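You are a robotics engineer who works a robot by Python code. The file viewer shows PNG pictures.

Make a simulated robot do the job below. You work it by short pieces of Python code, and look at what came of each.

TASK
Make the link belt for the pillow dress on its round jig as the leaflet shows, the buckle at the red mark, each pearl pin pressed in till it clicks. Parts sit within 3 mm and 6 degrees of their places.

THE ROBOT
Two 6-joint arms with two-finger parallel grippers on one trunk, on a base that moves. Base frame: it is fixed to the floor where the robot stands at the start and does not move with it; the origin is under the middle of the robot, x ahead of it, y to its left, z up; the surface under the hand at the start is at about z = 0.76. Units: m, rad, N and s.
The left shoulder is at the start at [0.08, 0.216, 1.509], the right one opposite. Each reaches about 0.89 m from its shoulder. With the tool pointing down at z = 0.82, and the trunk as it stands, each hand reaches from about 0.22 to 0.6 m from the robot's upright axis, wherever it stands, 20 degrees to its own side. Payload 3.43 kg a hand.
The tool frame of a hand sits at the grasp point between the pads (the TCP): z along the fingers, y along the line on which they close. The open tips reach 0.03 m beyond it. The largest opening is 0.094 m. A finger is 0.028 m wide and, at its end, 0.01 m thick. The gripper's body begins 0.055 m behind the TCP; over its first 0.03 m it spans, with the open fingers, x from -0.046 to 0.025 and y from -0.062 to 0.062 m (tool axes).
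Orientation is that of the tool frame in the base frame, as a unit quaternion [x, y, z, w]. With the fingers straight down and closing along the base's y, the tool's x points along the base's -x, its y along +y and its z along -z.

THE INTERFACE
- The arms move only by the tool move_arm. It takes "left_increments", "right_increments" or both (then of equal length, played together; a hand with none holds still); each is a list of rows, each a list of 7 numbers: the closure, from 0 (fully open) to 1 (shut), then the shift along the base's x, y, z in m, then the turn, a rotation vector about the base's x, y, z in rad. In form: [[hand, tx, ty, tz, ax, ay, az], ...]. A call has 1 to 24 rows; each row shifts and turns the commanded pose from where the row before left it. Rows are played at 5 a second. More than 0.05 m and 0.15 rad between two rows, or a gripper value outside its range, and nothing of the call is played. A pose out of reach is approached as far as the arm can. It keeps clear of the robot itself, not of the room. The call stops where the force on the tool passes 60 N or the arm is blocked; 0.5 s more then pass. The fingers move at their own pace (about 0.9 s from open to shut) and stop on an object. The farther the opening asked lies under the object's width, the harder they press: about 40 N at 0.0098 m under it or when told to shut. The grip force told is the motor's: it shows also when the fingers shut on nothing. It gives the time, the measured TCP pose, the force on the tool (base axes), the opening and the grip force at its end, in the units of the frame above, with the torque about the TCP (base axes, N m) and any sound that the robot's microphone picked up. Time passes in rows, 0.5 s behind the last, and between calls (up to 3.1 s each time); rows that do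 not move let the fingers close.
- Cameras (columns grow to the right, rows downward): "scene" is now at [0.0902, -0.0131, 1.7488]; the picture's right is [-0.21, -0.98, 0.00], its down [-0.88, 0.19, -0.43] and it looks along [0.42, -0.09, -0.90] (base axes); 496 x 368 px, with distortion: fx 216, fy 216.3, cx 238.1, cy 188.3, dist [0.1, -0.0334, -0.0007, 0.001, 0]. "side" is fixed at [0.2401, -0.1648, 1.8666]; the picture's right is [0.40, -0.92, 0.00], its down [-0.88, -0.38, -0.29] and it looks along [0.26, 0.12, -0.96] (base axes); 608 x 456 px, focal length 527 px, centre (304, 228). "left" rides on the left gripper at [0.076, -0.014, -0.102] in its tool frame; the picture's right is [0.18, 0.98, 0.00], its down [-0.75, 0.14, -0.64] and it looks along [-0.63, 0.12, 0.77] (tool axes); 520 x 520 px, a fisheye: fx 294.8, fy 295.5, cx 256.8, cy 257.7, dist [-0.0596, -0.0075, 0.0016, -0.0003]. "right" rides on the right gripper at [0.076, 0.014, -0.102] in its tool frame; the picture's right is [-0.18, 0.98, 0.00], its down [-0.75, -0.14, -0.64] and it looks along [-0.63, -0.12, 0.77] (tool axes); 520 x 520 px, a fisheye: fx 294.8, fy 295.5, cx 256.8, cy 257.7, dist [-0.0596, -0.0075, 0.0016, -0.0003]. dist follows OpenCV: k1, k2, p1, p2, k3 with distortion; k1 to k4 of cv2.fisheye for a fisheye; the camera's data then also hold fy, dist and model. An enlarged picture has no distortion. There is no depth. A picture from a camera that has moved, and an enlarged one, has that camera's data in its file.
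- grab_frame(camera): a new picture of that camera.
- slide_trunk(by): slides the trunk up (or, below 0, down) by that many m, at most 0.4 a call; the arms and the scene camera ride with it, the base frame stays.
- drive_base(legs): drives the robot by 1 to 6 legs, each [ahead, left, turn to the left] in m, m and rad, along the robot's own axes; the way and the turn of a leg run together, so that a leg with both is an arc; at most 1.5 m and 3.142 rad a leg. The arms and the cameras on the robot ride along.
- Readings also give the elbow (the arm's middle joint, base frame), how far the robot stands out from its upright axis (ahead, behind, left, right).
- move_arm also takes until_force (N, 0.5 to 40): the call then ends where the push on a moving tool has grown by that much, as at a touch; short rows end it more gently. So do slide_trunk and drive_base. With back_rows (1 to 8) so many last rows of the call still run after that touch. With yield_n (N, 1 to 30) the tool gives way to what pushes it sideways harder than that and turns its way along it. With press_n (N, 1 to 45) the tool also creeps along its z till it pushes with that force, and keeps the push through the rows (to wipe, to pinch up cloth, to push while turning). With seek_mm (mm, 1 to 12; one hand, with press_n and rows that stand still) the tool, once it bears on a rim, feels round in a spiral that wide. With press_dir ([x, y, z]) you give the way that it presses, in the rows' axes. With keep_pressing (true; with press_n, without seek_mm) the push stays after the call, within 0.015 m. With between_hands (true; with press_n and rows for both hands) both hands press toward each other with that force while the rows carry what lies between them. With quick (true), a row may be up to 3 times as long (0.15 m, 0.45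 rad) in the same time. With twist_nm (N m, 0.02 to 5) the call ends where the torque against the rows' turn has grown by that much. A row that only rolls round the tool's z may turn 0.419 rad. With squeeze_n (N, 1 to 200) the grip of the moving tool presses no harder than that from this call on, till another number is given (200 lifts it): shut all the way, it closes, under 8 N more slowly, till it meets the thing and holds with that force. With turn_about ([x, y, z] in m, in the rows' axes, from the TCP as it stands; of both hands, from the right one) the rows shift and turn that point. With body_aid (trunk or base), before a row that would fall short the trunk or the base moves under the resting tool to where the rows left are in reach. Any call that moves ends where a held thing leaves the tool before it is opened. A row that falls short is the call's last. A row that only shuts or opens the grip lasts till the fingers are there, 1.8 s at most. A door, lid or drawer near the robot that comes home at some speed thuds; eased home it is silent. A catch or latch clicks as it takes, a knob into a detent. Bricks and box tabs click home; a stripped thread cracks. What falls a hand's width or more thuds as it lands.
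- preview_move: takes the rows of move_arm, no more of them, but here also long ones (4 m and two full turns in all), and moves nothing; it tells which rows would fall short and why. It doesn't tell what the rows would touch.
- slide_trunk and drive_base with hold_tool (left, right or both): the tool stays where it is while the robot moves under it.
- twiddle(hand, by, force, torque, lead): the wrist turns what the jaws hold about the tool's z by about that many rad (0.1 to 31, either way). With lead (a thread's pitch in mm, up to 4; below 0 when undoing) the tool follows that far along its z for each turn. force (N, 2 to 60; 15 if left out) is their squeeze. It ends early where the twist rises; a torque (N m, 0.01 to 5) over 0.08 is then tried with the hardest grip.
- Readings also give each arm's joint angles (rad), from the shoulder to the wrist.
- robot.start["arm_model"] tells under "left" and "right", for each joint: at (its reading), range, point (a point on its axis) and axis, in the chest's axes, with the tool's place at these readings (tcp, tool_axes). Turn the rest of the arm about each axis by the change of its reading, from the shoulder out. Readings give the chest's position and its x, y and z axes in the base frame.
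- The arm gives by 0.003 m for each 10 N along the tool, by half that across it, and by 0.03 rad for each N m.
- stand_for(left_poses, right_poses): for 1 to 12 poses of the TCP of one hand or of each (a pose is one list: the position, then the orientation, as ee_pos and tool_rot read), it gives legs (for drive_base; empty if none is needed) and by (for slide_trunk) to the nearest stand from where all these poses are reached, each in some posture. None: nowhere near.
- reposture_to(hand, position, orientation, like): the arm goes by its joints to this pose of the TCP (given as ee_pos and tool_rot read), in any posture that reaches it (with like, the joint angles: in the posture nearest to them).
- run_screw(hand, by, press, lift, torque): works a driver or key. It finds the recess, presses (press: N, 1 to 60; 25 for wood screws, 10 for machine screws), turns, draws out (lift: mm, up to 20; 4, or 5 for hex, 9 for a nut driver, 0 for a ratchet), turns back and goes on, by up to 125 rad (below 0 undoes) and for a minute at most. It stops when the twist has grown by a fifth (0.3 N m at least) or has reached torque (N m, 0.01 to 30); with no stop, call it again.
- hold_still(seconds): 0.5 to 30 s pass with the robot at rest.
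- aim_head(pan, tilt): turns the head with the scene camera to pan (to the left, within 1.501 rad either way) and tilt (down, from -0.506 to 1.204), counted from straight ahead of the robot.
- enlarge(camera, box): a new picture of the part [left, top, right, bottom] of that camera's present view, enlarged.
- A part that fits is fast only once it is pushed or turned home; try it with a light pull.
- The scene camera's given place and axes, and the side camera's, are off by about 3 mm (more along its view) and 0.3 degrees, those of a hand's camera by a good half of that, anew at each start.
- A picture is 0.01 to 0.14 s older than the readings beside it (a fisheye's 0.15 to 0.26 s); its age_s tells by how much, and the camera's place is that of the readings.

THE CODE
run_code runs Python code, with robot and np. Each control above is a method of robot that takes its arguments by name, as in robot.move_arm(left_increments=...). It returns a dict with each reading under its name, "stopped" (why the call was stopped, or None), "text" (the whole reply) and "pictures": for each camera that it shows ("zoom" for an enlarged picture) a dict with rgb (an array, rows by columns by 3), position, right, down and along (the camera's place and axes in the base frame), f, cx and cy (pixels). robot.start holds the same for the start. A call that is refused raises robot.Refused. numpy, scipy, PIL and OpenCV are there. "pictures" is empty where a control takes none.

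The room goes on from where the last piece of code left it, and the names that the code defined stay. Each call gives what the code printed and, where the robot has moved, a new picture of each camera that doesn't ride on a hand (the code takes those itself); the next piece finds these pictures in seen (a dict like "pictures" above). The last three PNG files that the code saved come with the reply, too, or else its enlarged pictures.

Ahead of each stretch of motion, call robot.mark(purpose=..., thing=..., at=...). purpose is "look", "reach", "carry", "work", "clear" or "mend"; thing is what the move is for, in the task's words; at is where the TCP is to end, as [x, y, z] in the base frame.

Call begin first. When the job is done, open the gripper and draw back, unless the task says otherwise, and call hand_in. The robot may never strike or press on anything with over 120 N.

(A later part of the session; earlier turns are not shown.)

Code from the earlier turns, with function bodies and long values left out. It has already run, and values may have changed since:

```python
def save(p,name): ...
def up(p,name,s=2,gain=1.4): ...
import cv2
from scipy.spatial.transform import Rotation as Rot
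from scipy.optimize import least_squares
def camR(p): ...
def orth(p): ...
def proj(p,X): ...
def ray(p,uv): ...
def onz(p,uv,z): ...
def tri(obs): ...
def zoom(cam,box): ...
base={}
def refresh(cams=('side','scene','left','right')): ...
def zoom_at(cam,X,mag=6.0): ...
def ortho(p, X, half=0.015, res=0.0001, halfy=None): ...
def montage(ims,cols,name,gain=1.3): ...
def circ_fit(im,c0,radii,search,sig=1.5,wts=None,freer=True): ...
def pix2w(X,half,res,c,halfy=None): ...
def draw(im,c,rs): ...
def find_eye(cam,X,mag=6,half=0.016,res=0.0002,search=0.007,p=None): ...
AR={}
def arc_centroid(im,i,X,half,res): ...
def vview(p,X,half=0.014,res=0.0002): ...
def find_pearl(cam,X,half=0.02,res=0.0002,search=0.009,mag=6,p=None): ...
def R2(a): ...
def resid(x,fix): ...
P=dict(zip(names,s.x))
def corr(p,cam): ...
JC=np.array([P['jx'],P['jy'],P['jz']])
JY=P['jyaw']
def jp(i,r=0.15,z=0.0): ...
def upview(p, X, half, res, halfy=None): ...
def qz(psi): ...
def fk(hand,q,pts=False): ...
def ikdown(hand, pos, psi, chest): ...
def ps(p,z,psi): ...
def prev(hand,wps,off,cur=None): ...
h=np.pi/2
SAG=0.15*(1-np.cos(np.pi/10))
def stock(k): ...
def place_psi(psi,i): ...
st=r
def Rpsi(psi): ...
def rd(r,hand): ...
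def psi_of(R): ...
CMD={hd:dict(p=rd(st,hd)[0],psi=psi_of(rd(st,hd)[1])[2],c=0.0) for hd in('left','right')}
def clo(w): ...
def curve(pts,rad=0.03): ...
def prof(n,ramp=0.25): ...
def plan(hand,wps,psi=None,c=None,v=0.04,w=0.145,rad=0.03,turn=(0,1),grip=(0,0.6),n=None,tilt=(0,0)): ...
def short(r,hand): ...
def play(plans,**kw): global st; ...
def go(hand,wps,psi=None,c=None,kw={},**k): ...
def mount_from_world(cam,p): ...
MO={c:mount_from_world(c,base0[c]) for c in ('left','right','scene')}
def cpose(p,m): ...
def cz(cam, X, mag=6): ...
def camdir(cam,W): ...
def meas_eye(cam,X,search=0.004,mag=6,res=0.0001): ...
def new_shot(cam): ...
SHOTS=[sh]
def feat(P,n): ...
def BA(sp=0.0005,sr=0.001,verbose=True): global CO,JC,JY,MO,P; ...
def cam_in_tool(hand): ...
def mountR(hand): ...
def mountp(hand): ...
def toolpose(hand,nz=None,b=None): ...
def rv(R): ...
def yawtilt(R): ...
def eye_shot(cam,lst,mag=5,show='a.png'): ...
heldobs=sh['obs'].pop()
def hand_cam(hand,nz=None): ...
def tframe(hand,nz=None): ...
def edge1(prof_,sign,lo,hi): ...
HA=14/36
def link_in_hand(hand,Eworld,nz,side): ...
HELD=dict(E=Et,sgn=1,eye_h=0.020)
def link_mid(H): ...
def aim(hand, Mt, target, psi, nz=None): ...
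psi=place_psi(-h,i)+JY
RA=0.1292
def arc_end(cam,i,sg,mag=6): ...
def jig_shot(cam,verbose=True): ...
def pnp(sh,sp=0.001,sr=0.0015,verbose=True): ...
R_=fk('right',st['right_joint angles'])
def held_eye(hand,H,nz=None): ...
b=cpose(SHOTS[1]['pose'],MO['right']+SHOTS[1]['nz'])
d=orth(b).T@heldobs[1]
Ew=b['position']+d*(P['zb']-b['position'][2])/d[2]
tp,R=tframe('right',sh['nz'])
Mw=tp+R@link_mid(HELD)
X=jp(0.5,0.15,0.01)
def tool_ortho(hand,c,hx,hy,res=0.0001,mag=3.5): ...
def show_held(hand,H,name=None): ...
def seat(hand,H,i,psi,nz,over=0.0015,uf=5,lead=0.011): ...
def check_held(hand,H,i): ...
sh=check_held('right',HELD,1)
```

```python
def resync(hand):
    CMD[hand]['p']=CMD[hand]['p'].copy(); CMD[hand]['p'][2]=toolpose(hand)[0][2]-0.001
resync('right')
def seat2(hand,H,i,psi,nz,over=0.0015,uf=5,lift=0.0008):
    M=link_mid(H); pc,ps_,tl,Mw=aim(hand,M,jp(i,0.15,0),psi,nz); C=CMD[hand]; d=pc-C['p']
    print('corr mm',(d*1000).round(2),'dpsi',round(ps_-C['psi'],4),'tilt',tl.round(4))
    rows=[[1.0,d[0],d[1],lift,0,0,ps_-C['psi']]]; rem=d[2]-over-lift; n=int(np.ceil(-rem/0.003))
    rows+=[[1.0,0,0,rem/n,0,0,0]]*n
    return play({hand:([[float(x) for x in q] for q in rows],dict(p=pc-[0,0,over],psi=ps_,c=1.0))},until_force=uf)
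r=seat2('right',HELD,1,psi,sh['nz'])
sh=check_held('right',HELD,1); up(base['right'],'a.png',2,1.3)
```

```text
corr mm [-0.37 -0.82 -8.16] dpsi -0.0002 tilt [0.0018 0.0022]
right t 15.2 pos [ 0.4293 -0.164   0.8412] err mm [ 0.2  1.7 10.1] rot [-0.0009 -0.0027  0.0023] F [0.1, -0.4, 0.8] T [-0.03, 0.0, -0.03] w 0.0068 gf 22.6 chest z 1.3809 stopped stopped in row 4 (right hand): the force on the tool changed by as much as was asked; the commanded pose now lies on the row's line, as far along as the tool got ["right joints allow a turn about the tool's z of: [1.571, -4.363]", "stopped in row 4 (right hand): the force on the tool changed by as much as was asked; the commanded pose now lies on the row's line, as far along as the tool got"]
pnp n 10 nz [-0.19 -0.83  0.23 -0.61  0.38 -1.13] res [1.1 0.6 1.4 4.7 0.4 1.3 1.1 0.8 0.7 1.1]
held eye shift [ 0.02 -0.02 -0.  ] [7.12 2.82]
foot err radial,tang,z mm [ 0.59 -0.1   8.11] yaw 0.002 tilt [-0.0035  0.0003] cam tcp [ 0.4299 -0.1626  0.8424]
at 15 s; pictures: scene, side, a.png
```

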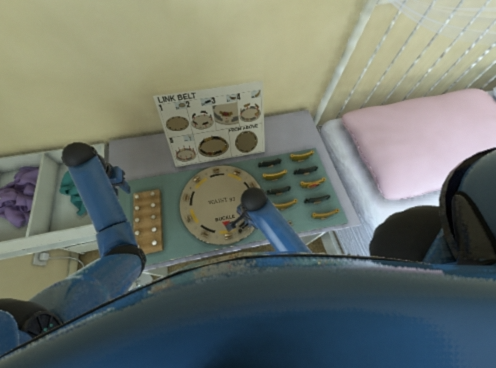

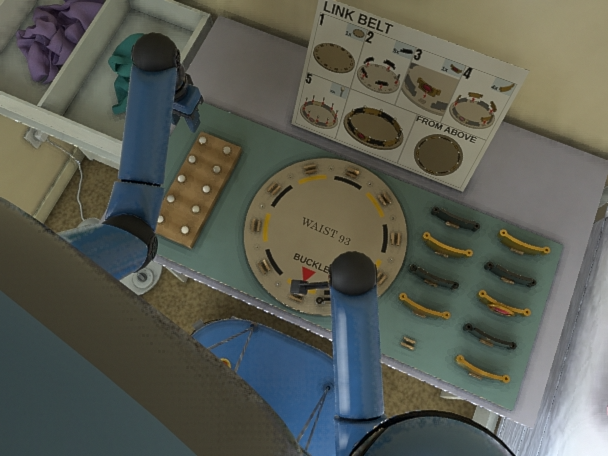

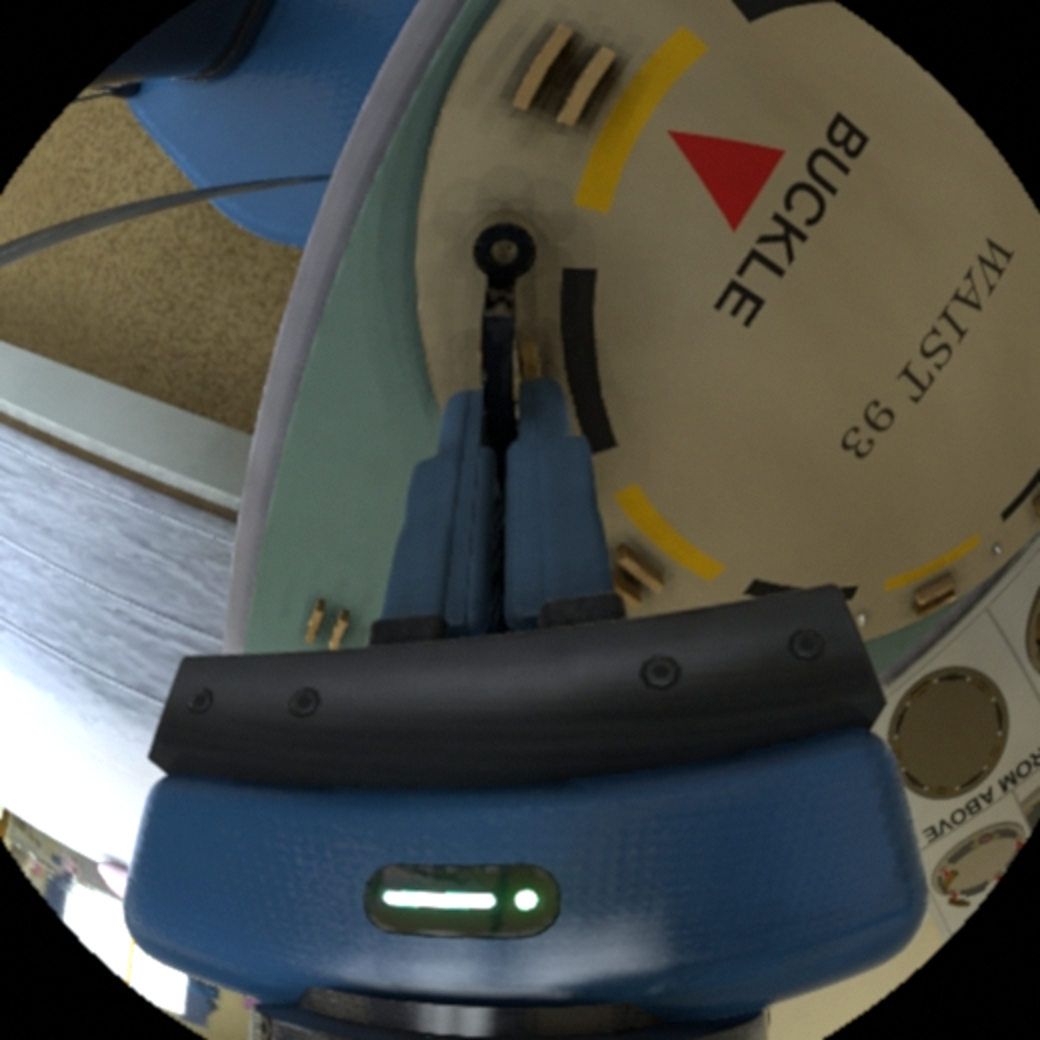

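```python
resync('right')
a=np.pi+np.pi/5+JY; er=np.array([np.cos(a),np.sin(a),0])
d=-er*0.0009
rows=[[1.0,*(d/4).tolist(),0,0,0]]*4+[[1.0,0,0,0,0,0,0]]*2
r=play({'right':(rows,dict(CMD['right'],p=CMD['right']['p']+d))},press_n=4)
sh=check_held('right',HELD,1); up(base['right'],'a.png',2,1.3)
```

```text
right t 16.5 pos [ 0.4309 -0.1649  0.8412] err mm [ 1.1  0.2 -0.2] rot [-0.0009 -0.0027  0.0023] F [-1.1, -0.4, 3.6] T [-0.02, 0.11, 0.01] w 0.0068 gf 22.6 chest z 1.3809 stopped None ["right joints allow a turn about the tool's z of: [1.571, -4.363]"]
pnp n 9 nz [-0.43 -0.49  0.01 -1.15  0.13  0.7 ] res [0.9 0.6 0.7 1.  0.9 1.2 0.6 0.1 0.8]
held eye shift [ 0.03 -0.02  0.  ] [7.12 2.81]
foot err radial,tang,z mm [0.07 0.29 8.13] yaw 0.0022 tilt [-0.0042  0.0009] cam tcp [ 0.4307 -0.1623  0.842 ]
at 17 s; pictures: scene, side, a.png
```

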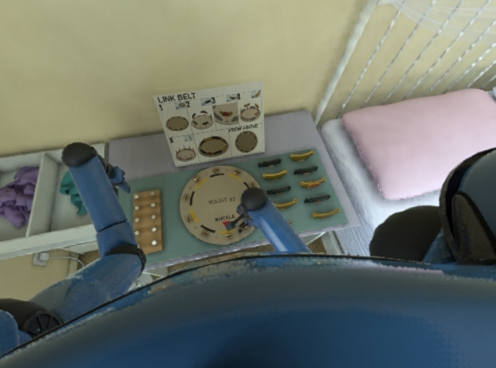

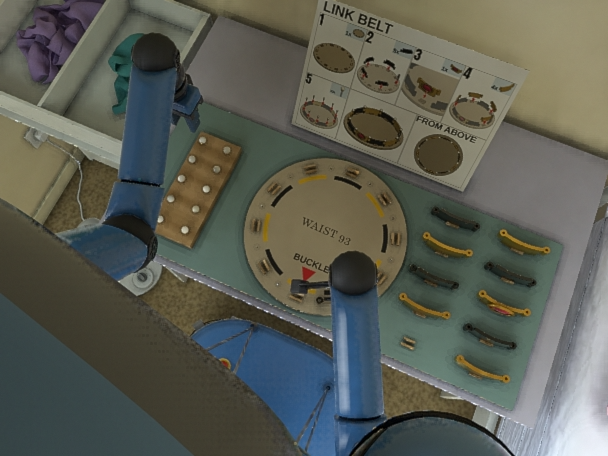

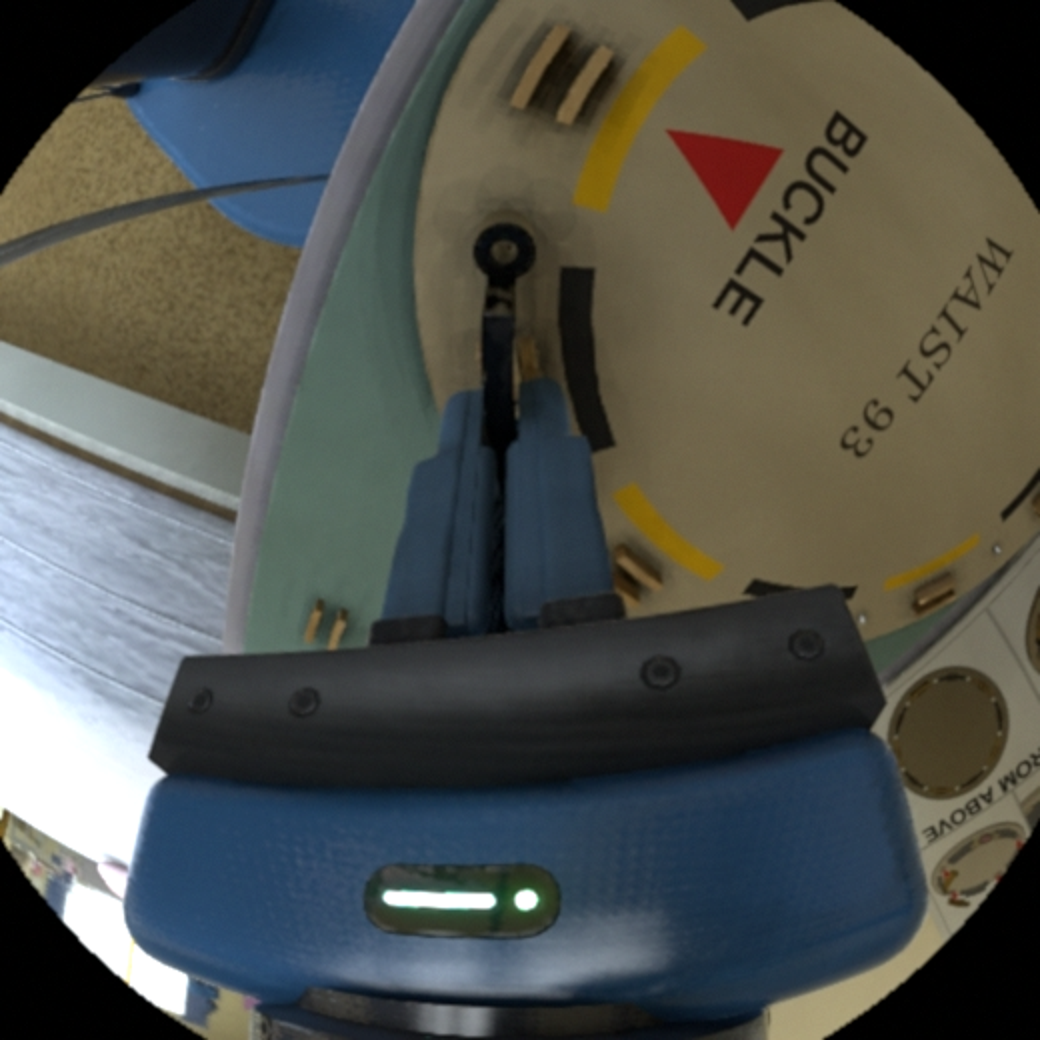

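```python
def tool_ortho(hand,c,hx,hy,res=0.0001,mag=3.5):
    tp,R=tframe(hand); p=cz(hand,tp+R@np.array(c),mag)
    n=int(round(2*hx/res)); m=int(round(2*hy/res))
    xs=c[0]+hx-(np.arange(n)+.5)*res; ys=c[1]-hy+(np.arange(m)+.5)*res
    G=np.stack(np.broadcast_arrays(xs[:,None],ys[None,:],c[2]),-1).reshape(-1,3)@R.T+tp
    uv=proj(p,G).reshape(n,m,2).astype(np.float32)-.5
    im=cv2.remap(np.asarray(p['rgb']).astype(np.uint8),uv[...,0],uv[...,1],cv2.INTER_CUBIC)
    return np.clip((im/255.)**0.5*255,0,255).astype(np.uint8),(lambda x,y:((y-c[1]+hy)/res-.5,(c[0]+hx-x)/res-.5))
M=link_mid(HELD)
im,f=tool_ortho('right',[0.012,0,M[2]],0.02,0.014,res=0.00005,mag=6); im2=im.copy()
for rr in(0.14675,0.15325):
    for a in np.radians(np.arange(-3,13,0.5)):
        u,v=f(M[0]+rr*np.sin(a),M[1]+(0.15-rr*np.cos(a))); cv2.circle(im2,(int(u*16),int(v*16)),20,(255,0,0),-1,cv2.LINE_AA,4)
montage([im,im2],2,'a.png',1.2)
# rails of slot 0 in the hand camera and side camera
def polar(cam,i,z,r0=0.135,r1=0.165,ht=0.02,res=0.00005,nz=None,mag=6):
    p=cz(cam,jp(i,(r0+r1)/2,z),mag)
    if nz is not None:
        Rc=orth(base[cam]); p['position']=p['position']+Rc.T@nz[:3]; R=Rot.from_rotvec(Rc.T@nz[3:]).as_matrix()
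        for k in('right','down','along'): p[k]=R@p[k]
    rr=(r0+(np.arange(int(round((r1-r0)/res)))+.5)*res)[:,None]; aa=np.pi+i*np.pi/5+JY+((np.arange(int(round(2*ht/res)))+.5)*res-ht)[None,:]/0.15
    G=np.stack([JC[0]+rr*np.cos(aa),JC[1]+rr*np.sin(aa),JC[2]+z+0*rr*aa],-1)
    uv=proj(p,G.reshape(-1,3)).reshape(*G.shape[:2],2).astype(np.float32)-.5
    return cv2.remap(np.asarray(p['rgb']).astype(np.uint8),uv[...,0],uv[...,1],cv2.INTER_CUBIC)
ims=[polar('right',0,0.008,nz=sh['nz'],ht=0.016),polar('side',9,0.008,ht=0.016)]
for im in ims:
    for rr in (0.142,0.146,0.15,0.154,0.158): im[int((rr-0.135)/0.00005),::6]=(255,0,0)
montage(ims,2,'b.png',1.5)
up(cz('side',jp(0.6,0.15,0.02)),'c.png',2,1.6)
```

```text
at 17 s; pictures: a.png, b.png, c.png
```

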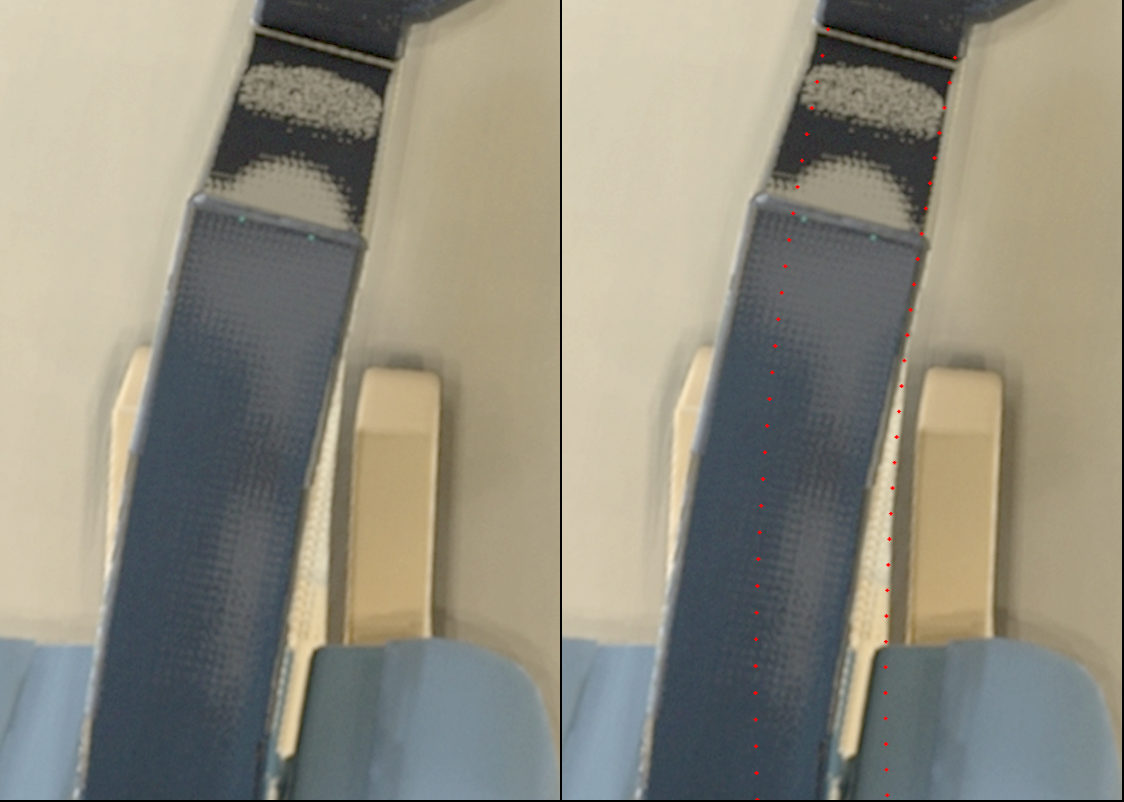

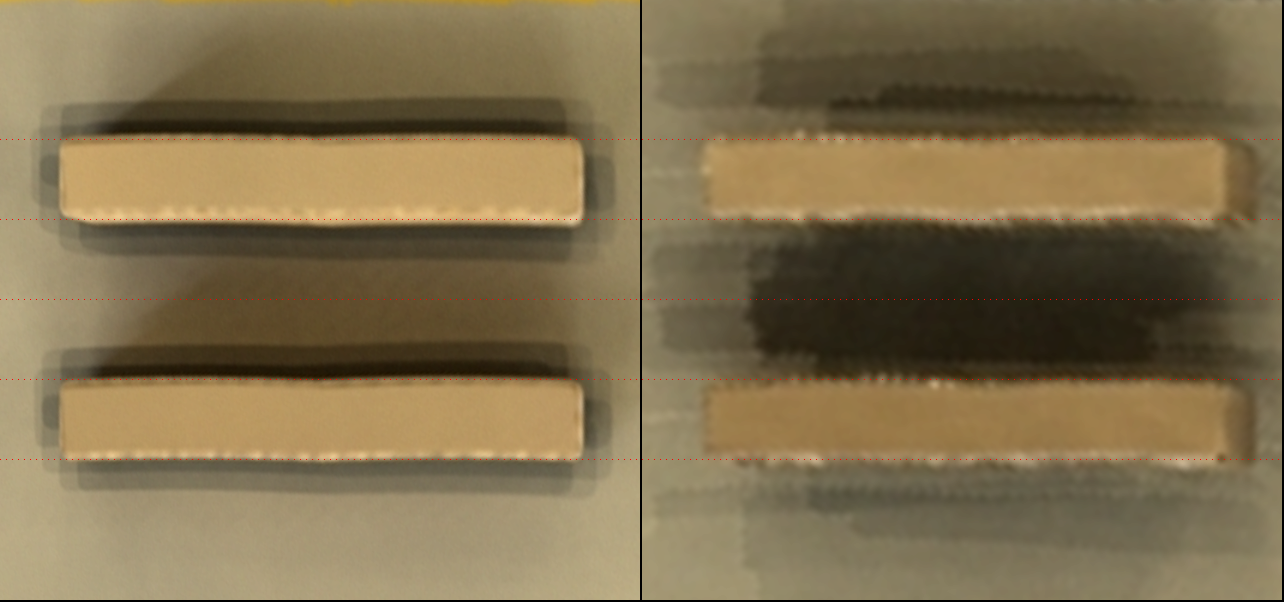

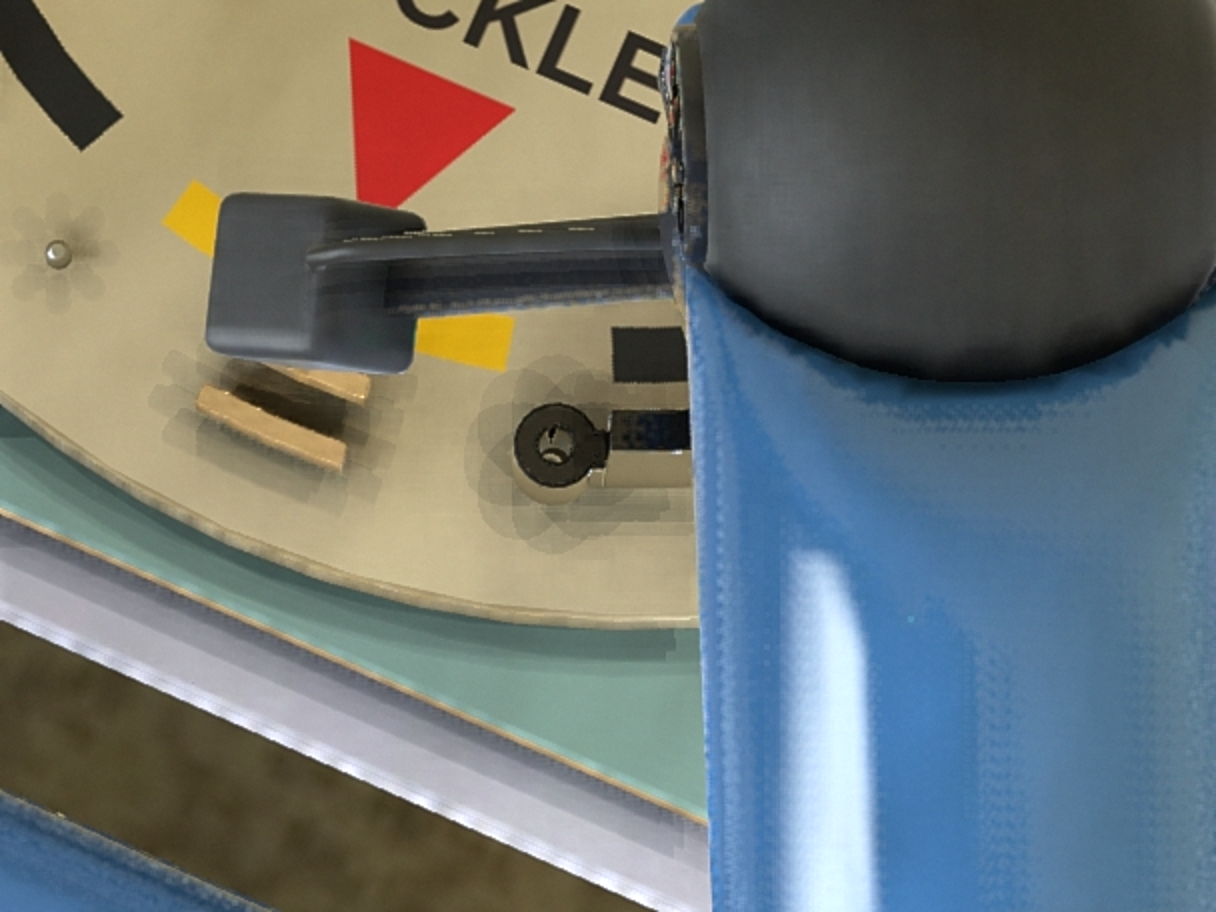

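```python
resync('right')
d=-er*0.0006
rows=[[1.0,*(d/3).tolist(),0,0,0]]*3+[[1.0,0,0,0,0,0,0]]*3
r=play({'right':(rows,dict(CMD['right'],p=CMD['right']['p']+d))},press_n=4)
sh=check_held('right',HELD,1)
def foot_view(hand,H,name='a.png'):
    M=link_mid(H); im,f=tool_ortho(hand,[0.024,0,M[2]],0.034,0.018,res=0.00008,mag=4)
    if name: montage([im],1,name,1.2)
    return im
foot_view('right',HELD);
```

```text
right t 18.1 pos [ 0.4312 -0.1644  0.8365] err mm [ 0.9  0.4 -4.5] rot [0.0053 0.0072 0.0023] F [-0.9, 0.2, -0.9] T [0.0, 0.06, 0.0] w 0.0068 gf 22.9 chest z 1.3809 stopped None ["right joints allow a turn about the tool's z of: [1.571, -4.363]"]
pnp n 8 nz [-0.27 -0.7  -1.68 -0.46 -0.2   0.22] res [0.7 1.  0.6 1.1 0.4 0.4 0.6 0.8]
held eye shift [ 0.03 -0.03  0.  ] [7.12 2.8 ]
foot err radial,tang,z mm [-0.63  0.33  4.96] yaw 0.0025 tilt [0.0022 0.0004] cam tcp [ 0.4317 -0.1635  0.8377]
at 18 s; pictures: scene, side, a.png
```

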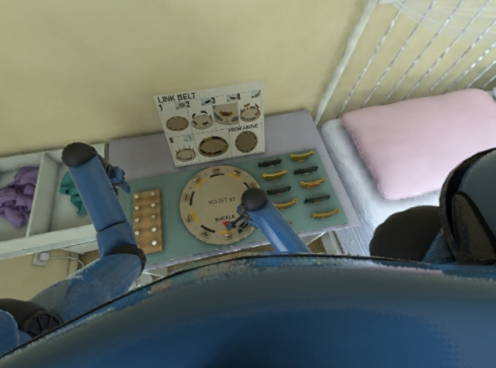

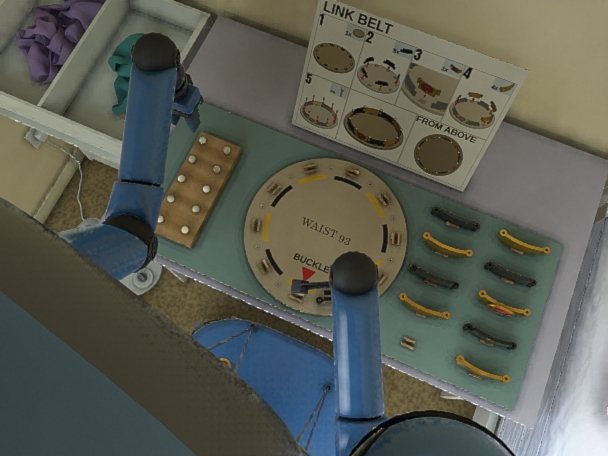

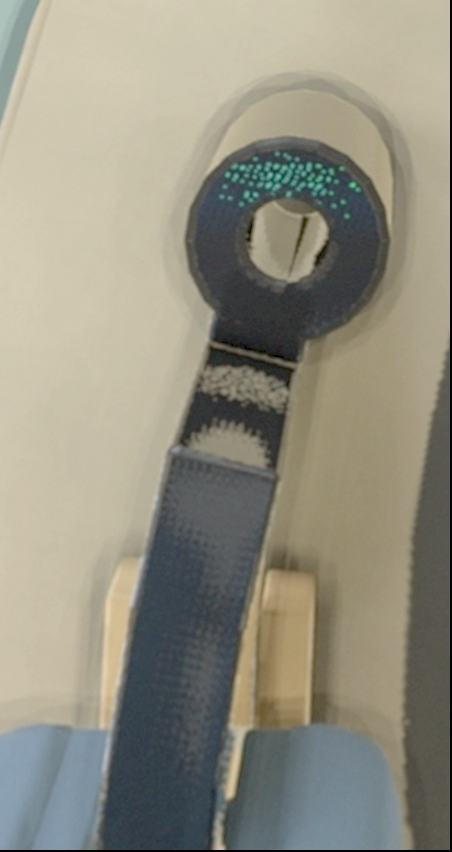

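```python
r=play({'right':([[1.0,0,0,0,0,0,0]]*4,dict(CMD['right']))},press_n=6)
resync('right')
sh=check_held('right',HELD,1)
```

```text
right t 19.2 pos [ 0.4309 -0.165   0.8339] err mm [ 0.6 -0.2 -7.1] rot [0.0036 0.0018 0.0005] F [-0.2, 0.1, 6.5] T [-0.12, -0.03, -0.02] w 0.0068 gf 22.3 chest z 1.3813 stopped None ["right joints allow a turn about the tool's z of: [1.571, -4.363]"]
pnp n 8 nz [-0.66 -0.47 -0.37 -1.18  0.57  0.86] res [0.8 0.6 0.5 1.  0.2 0.4 0.3 0.8]
held eye shift [ 0.04 -0.03 -0.  ] [7.13 2.81]
foot err radial,tang,z mm [-0.63  0.38  0.25] yaw 0.0025 tilt [-0.0015 -0.0025] cam tcp [ 0.4314 -0.1622  0.8338]
at 19 s; pictures: scene, side, 428_zoom.png, 429_zoom.png, 430_zoom.png
```

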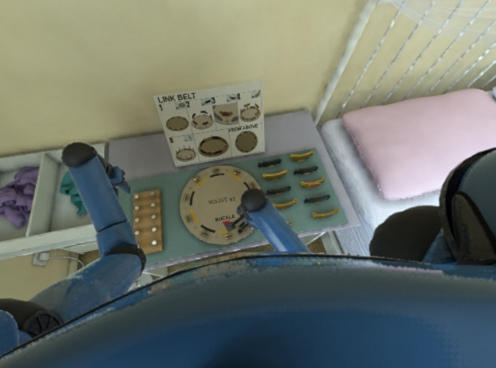

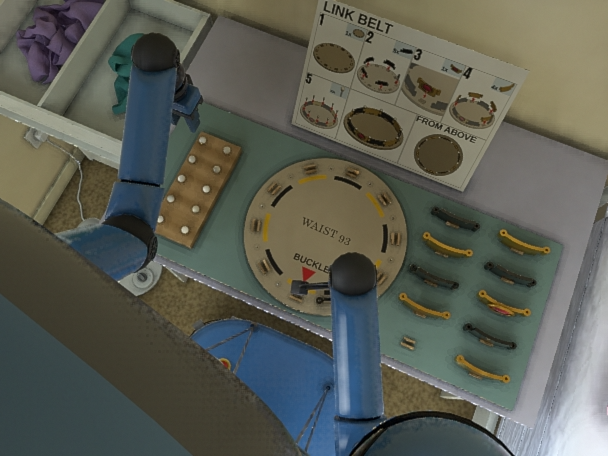

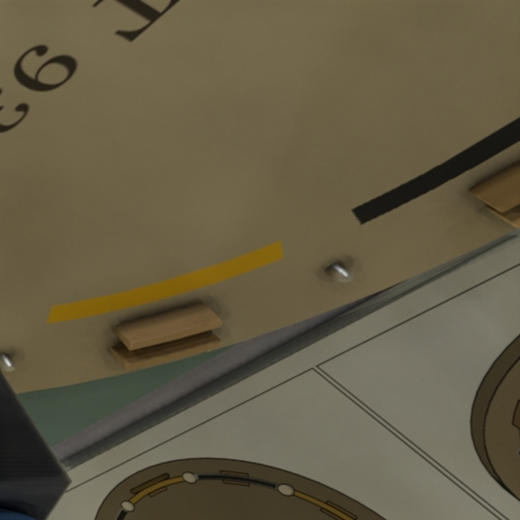

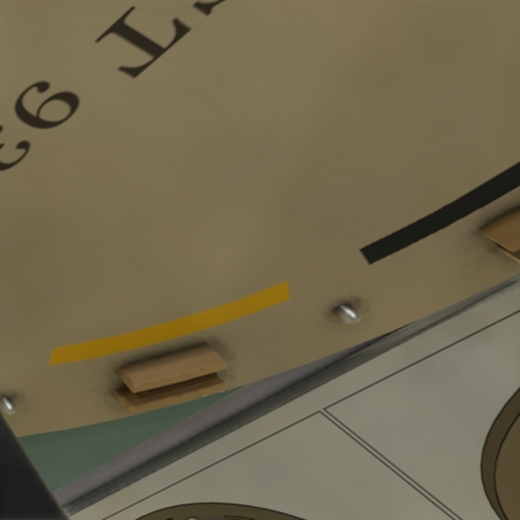

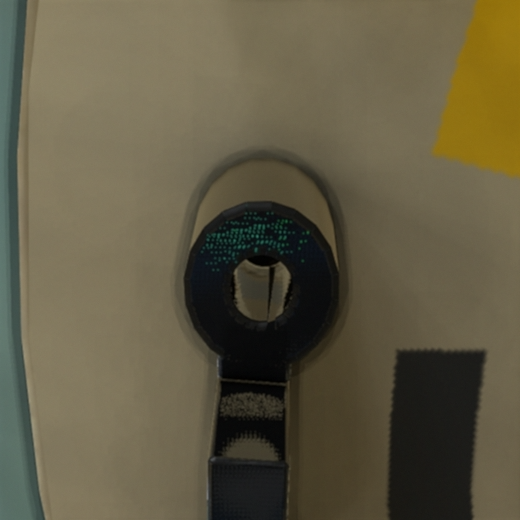

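```python
def polar_p(p,i,z,r0=0.135,r1=0.165,ht=0.02,res=0.00005):
    rr=(r0+(np.arange(int(round((r1-r0)/res)))+.5)*res)[:,None]; aa=np.pi+i*np.pi/5+JY+((np.arange(int(round(2*ht/res)))+.5)*res-ht)[None,:]/0.15
    G=np.stack([JC[0]+rr*np.cos(aa),JC[1]+rr*np.sin(aa),JC[2]+z+0*rr*aa],-1)
    uv=proj(p,G.reshape(-1,3)).reshape(*G.shape[:2],2).astype(np.float32)-.5
    return cv2.remap(np.asarray(p['rgb']).astype(np.uint8),uv[...,0],uv[...,1],cv2.INTER_CUBIC)
ims=[];ims2=[]
for i in range(10):
    p=corr(AR[('side',i)][0],'side'); im=polar_p(p,i,0.008,0.138,0.162,0.016,0.000125)
    for rr in (0.142,0.146,0.154,0.158): im[int(round((rr-0.138)/0.000125)),::6]=(255,0,0)
    ims.append(im)
    X=jp(i+.5); im=ortho(p,X,0.005,0.00004); n=im.shape[0]
    c,rs,s=circ_fit(im,(n/2-.5,n/2-.5),[0.0023/0.00004],25,sig=3); W=pix2w(X,0.005,0.00004,c)
    print(i+.5,((W-X)*1000).round(2),(rs*0.04).round(2)); ims2.append(draw(im,c,rs))
montage(ims+ims2,5,'a.png',1.5)
```

```text
0.5 [0.25 0.03 0.  ] [2.42]
1.5 [ 0.02 -0.01  0.  ] [2.29]
2.5 [ 0.21 -0.02  0.  ] [2.35]
3.5 [ 0.17 -0.    0.  ] [2.36]
4.5 [0.9  0.03 0.  ] [2.34]
5.5 [0.43 0.18 0.  ] [2.53]
6.5 [0.39 0.19 0.  ] [2.53]
7.5 [0.15 0.12 0.  ] [2.33]
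8.5 [0.1  0.08 0.  ] [2.34]
9.5 [-0.   -0.07  0.  ] [2.23]
at 19 s; pictures: a.png
```

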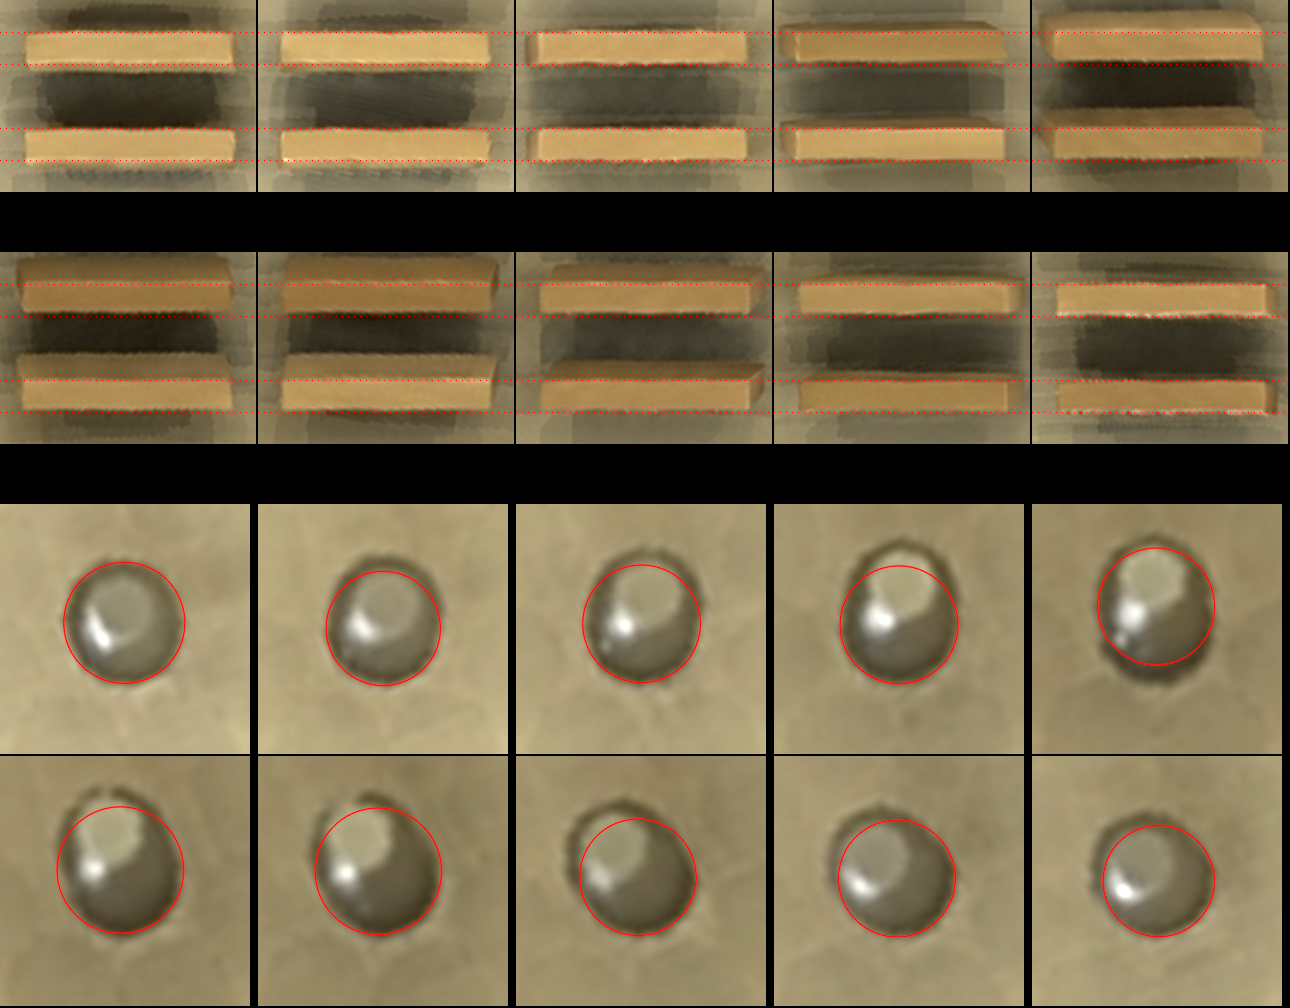

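```python
YMID={1:-0.00107,-1:-0.00041}
GOFF=np.array([0.0003,-0.0016,0.0085])
OPEN=clo(0.030)
def still(pl,n=1): return (pl[0]+[[pl[1]['c'],0,0,0,0,0,0]]*n,pl[1])
def release(hand,c=None):
    c=OPEN if c is None else c
    return play({hand:([[c,0,0,0,0,0,0]],dict(CMD[hand],c=c))})
def fetch(k,psi,thing,prev_thing):
    hand='right'; s_=stock(k); tgt=s_+GOFF; p0=CMD[hand]['p']
    robot.mark(purpose='clear',thing=prev_thing,at=(p0+[0,0,0.04]).tolist())
    release(hand)
    robot.mark(purpose='reach',thing=thing,at=tgt.tolist())
    zt=0.885
    pl=plan(hand,[[p0[0],p0[1],zt],[tgt[0],tgt[1],zt-0.008],tgt],psi+P['lyaw'],OPEN,v=0.04,rad=[0.022,0.028],turn=(0.2,0.78))
    t=robot.preview_move(right_increments=pl[0][:24])['text']; print(len(pl[0]),t)
    assert 'every' in t
    r=play({hand:pl}); assert not r['stopped']
    refresh((hand,)); tp=toolpose(hand)[0]; print('cam tcp - link',((tp-s_)*1000).round(1))
    return r
def grip_link(k,psi):
    hand='right'
    r=play({hand:([[1.0,0,0,0,0,0,0]],dict(CMD[hand],c=1.0))},squeeze_n=25)
    refresh((hand,)); j=0 if psi<0 else 1; sgn=1 if psi<0 else -1
    X=feat(P,('eye',k,j)); W,rs,im=meas_eye(hand,X,mag=6); tp,R=tframe(hand)
    H=dict(E=R.T@(W-tp),sgn=sgn,eye_h=0.020 if (k[0]=='B' and k!='BK') else 0.0399,k=k)
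    print('eye moved',((W-X)*1000).round(2),'radii',(rs*1000).round(2),'E',(H['E']*1000).round(2),'gamma',round(link_gamma(H),4))
    return H,im
def link_gamma(H): return (H['E'][1]-H.get('ymid',YMID[H['sgn']])-H['sgn']*SAG)/0.046353
def link_mid(H):
    g=link_gamma(H); return np.array([H['E'][0]-0.046353+H['sgn']*SAG*g,H.get('ymid',YMID[H['sgn']]),H['E'][2]+H['eye_h']])
r=fetch('B4',-h,'black link','black link')
up(base['right'],'a.png',1,1.3)
```

```text
right t 20.8 pos [ 0.4311 -0.165   0.8337] err mm [ 0.8 -0.2 -3. ] rot [0.0045 0.     0.0023] F [0.1, 0.4, -0.3] T [0.02, -0.02, -0.01] w 0.0298 gf 0.2 chest z 1.3812 stopped None ["right joints allow a turn about the tool's z of: [1.571, -4.363]"]
13 every row is in reach
right t 23.8 pos [ 0.4755 -0.4637  0.8127] err mm [ 0.2  3.1 -5.8] rot [ 0.0014  0.0042 -0.0018] F [-0.7, -0.5, 0.4] T [0.01, -0.01, 0.01] w 0.0298 gf 0.0 chest z 1.3812 stopped None ["right joints allow a turn about the tool's z of: [1.92, -3.84]"]
cam tcp - link [-0.6  4.3  1.7]
at 24 s; pictures: scene, side, a.png
```

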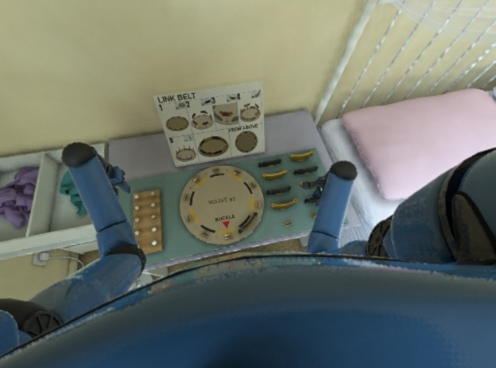

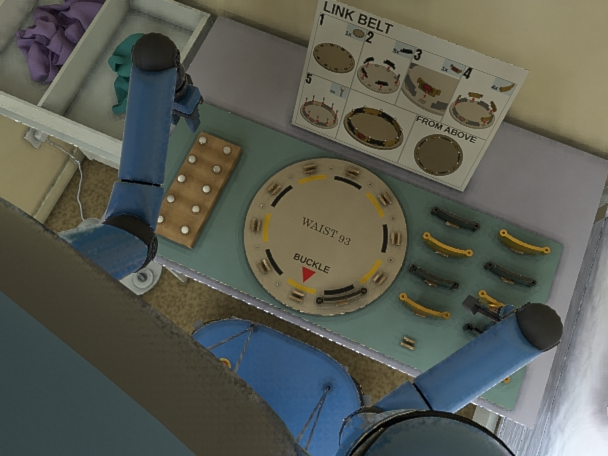

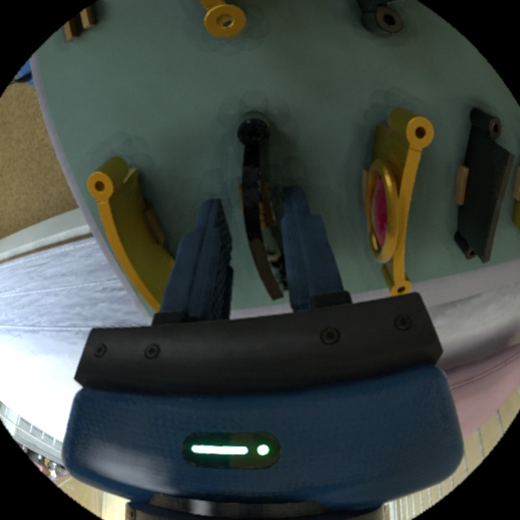

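```python
def resync(hand):
    refresh((hand,)); CMD[hand]['p']=CMD[hand]['p'].copy(); CMD[hand]['p'][2]=toolpose(hand)[0][2]-0.001
sh=eye_shot('right',[('B4',0),('BK',0),('G3',0),('BK',1),('B3',0),('G1',1)],show=None); pnp(sh); SHOTS.append(sh)
def grasp_cmd(k,psi,nz=None):
    sgn=1 if psi<0 else -1
    Mt=np.array([-0.0022,YMID[sgn],0.0485]); s_=stock(k)-[0,0,0.0399]
    return aim('right',Mt,s_,psi+P['lyaw'],nz)
resync('right')
pc,ps_,tl,Mw=grasp_cmd('B4',-h,sh['nz']); print((pc-CMD['right']['p'])*1000,ps_-CMD['right']['psi'],tl)
r=go('right',[pc],ps_,clo(0.016),n=2,grip=(0,1))
HELD,im=grip_link('B4',-h); montage([im,show_held('right',HELD)],2,'a.png',1.1)
```

```text
B4 0 [-1.04  2.15  0.  ] [6.93 2.76]
BK 0 [-3.41  2.33  0.  ] [6.98 2.7 ]
G3 0 [1.43 2.23 0.  ] [6.92 2.73]
BK 1 [0.88 2.98 0.  ] [7.1  2.13]
B3 0 [-4.92  2.18  0.  ] [6.55 2.51]
G1 1 [-1.04  0.41  0.  ] [6.91 2.69]
pnp n 6 nz [ 1.74  4.57 -1.33 15.9  -3.51  0.2 ] res [ 3.5  2.8  1.5 26.4  0.9  0.9]
[ 0.43094102 -2.6928704   4.82779424] 0.003925275200758804 [-0.0199851   0.00258927]
right t 24.7 pos [ 0.476  -0.4668  0.8153] err mm [ 0.3  2.7 -0.2] rot [-0.0014  0.0042 -0.0058] F [0.7, -0.1, -0.1] T [0.03, 0.03, 0.0] w 0.0171 gf 0.1 chest z 1.3812 stopped None ["right joints allow a turn about the tool's z of: [1.92, -3.84]"]
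right t 25.7 pos [ 0.4758 -0.4668  0.8151] err mm [ 0.1  2.7 -0.4] rot [-0.0014  0.0042 -0.0058] F [-0.3, -0.2, 0.0] T [-0.02, 0.04, -0.01] w 0.0068 gf 30.5 chest z 1.3812 stopped None ["right joints allow a turn about the tool's z of: [1.92, -3.84]"]
eye moved [-1.27  0.46  0.  ] radii [7.16 2.86] E [43.95  6.2  26.54] gamma -0.0015
at 26 s; pictures: scene, side, a.png
```

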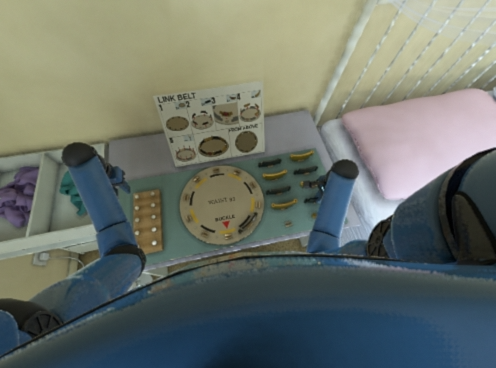

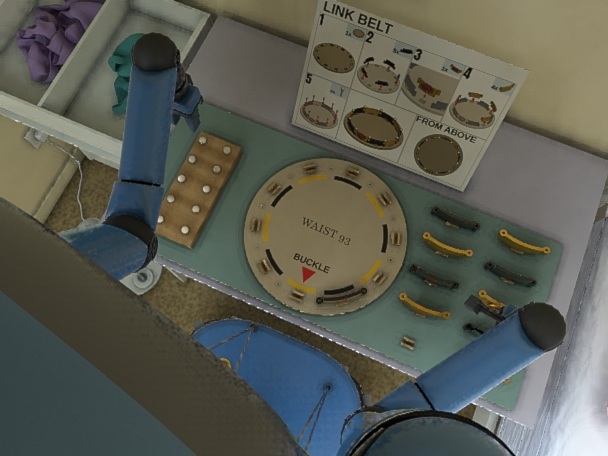

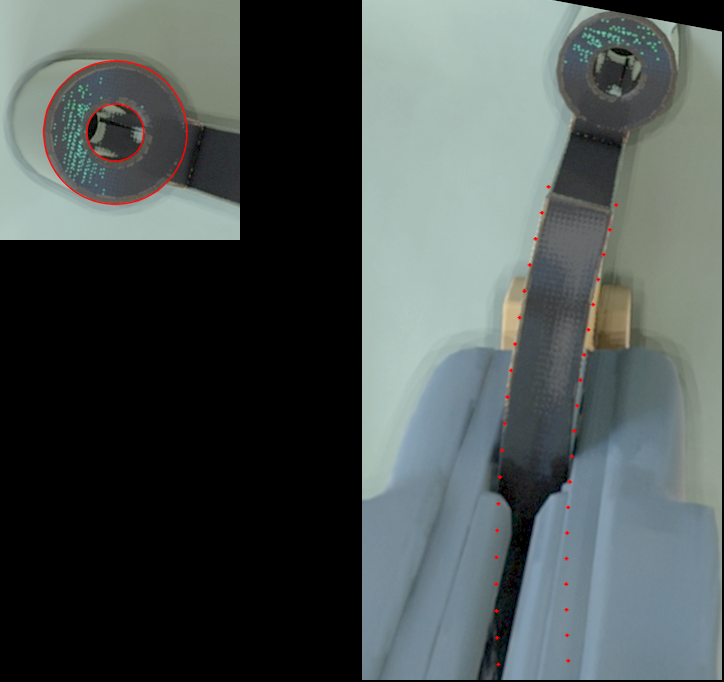

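```python
SHOTS.pop()
sh=eye_shot('right',[('BK',0),('G3',0),('B3',0),('G1',1)],show=None); pnp(sh); SHOTS.append(sh)
RB=-0.0003
def link_state(hand,H,i,nz=None):
    tp,R=tframe(hand,nz); Mw=tp+R@link_mid(H); g=link_gamma(H); u=R@np.array([np.cos(g),np.sin(g),0])
    a=np.pi+i*np.pi/5+JY; e=Mw-jp(i); yaw=(np.arctan2(u[1],u[0])-a)%np.pi-h
    return np.r_[R2(-a)@e[:2],e[2]],yaw
def link_aim(hand,H,i,z,nz=None,psi0=None,rb=None):
    # tool yaw that lines the link up with slot i
    Rn=toolpose(hand,nz)[1]; yw=yawtilt(Rn)[0]; e,yaw=link_state(hand,H,i,nz)
    psi=yw-yaw
    if psi0 is not None: psi+=np.pi*np.round((psi0-psi)/np.pi)
    return aim(hand,link_mid(H),jp(i,0.15+(RB if rb is None else rb),z),psi,nz)
def carry(H,i,psi0,thing,hover,lift=0.064,nz=None,turn=(0.2,0.88)):
    hand='right'; pc,ps_,tl,Mw=link_aim(hand,H,i,hover,nz,psi0); p0=CMD[hand]['p']; zt=p0[2]+lift
    pl=still(plan(hand,[[p0[0],p0[1],zt],[pc[0],pc[1],max(zt,pc[2])],pc],ps_,v=0.035,rad=[0.02,0.018],turn=turn,tilt=tl),2)
    t=robot.preview_move(right_increments=pl[0][:24])['text']; print(len(pl[0]),t); assert 'every' in t
    robot.mark(purpose='carry',thing=thing,at=(pc-[0,0,hover]).tolist())
    r=play({hand:pl}); assert not r['stopped']
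    return measure(H,i)
def measure(H,i,hand='right'):
    refresh((hand,)); sh=jig_shot(hand,False); pnp(sh); Et,im=held_eye(hand,H); H['E']=Et
    e,yaw=link_state(hand,H,i,sh['nz']); print('foot radial,tang,z mm',(e*1000).round(2),'yaw',round(yaw,4),'tilt',yawtilt(toolpose(hand,sh['nz'])[1])[1].round(4),'vis-cmd',((toolpose(hand,sh['nz'])[0]-CMD[hand]['p'])*1000).round(1))
    return sh
sh=carry(HELD,3,place_psi(-h,3),'black link',0.0115,nz=sh['nz'])
foot_view('right',HELD);
```

```text
BK 0 [-1.56  0.41  0.  ] [7.24 2.81]
G3 0 [-2.3   0.31  0.  ] [7.22 2.84]
B3 0 [-1.23  0.4   0.  ] [7.07 2.62]
G1 1 [-1.83  0.56  0.  ] [7.21 2.78]
pnp n 4 nz [ 1.84 -0.23  0.54  0.14  0.11  0.39] res [0.7 0.5 0.4 0.6]
24 every row is in reach
right t 30.8 pos [ 0.5963 -0.2213  0.8435] err mm [0.8 0.7 1.8] rot [-0.0017  0.0023 -0.0047] F [-1.3, -0.6, -0.5] T [0.04, 0.0, -0.02] w 0.0068 gf 30.4 chest z 1.3812 stopped None ["right joints allow a turn about the tool's z of: [3.142, -2.793]"]
pnp n 10 nz [-0.43 -0.96 -0.89  0.29  0.6  -0.5 ] res [0.3 1.8 2.4 0.6 0.6 0.8 0.8 0.6 1.1 0.5]
held eye shift [-0.03  0.12 -0.  ] [7.17 2.85]
foot radial,tang,z mm [ 1.98 -2.49 12.96] yaw -0.0022 tilt [-0.0008  0.0026] vis-cmd [-0.7  1.8  2.6]
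at 31 s; pictures: scene, side, a.png
```

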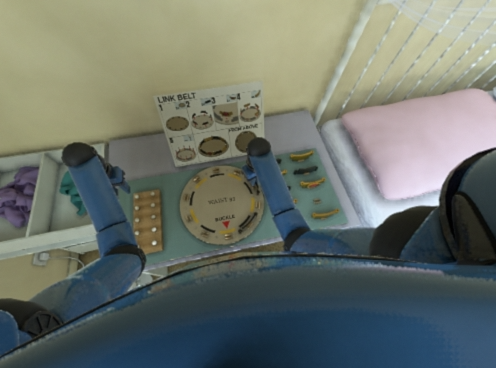

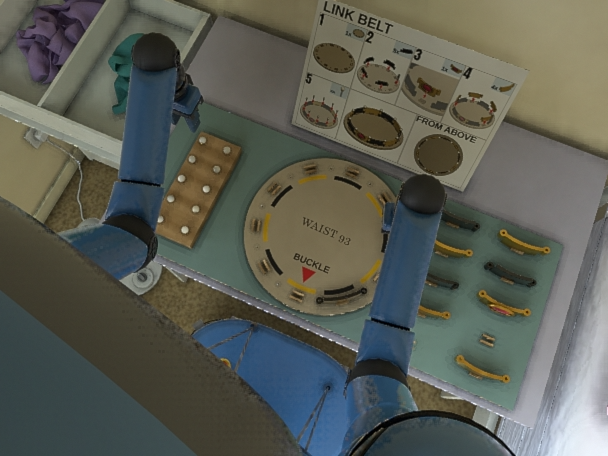

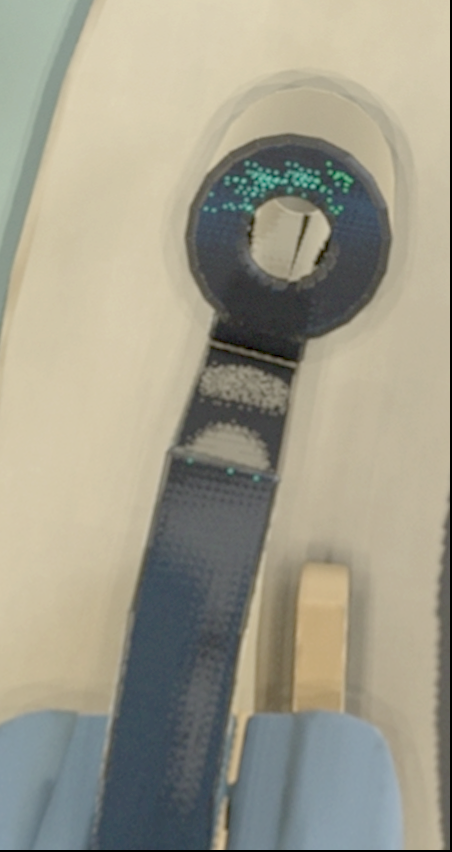

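```python
def nudge(H,i,z,nz,hand='right',n=2,ns=2):
    pc,ps_,tl,Mw=link_aim(hand,H,i,z,nz,CMD[hand]['psi']); print('corr',((pc-CMD[hand]['p'])*1000).round(2),round(ps_-CMD[hand]['psi'],4))
    r=play({hand:still(plan(hand,[pc],ps_,n=n),ns)}); return measure(H,i)
sh=nudge(HELD,3,0.0100,sh['nz'])
foot_view('right',HELD);
```

```text
corr [ 1.55  2.9  -2.96] 0.0022
right t 31.6 pos [ 0.5991 -0.2199  0.8414] err mm [ 2.  -0.8  2.7] rot [0.0003 0.002  0.0029] F [-0.7, -0.1, -0.4] T [0.02, 0.0, -0.03] w 0.0068 gf 30.1 chest z 1.3812 stopped None ["right joints allow a turn about the tool's z of: [3.142, -2.793]"]
code26:15: RuntimeWarning: Mean of empty slice.
  ins=f[int(rc)-25:int(rc)+25,15:int(e2)-15].reshape(-1,3); out=f[int(rc)-25:int(rc)+25,int(e2)+15:int(e2)+35].reshape(-1,3).mean(0); mi=ins.mean(0)
numpy/_core/_methods.py:136: RuntimeWarning: invalid value encountered in divide
  ret = um.true_divide(
pnp n 4 nz [-0.87 -2.31 -0.14  2.15 -0.59 -0.29] res [0.9 1.  0.5 0.9]
held eye shift [ 0.01 -0.    0.  ] [7.17 2.84]
foot radial,tang,z mm [ 0.28 -0.71 10.07] yaw 0.0072 tilt [-0.0016  0.0043] vis-cmd [-1.   1.1  2.7]
at 32 s; pictures: scene, side, a.png
```

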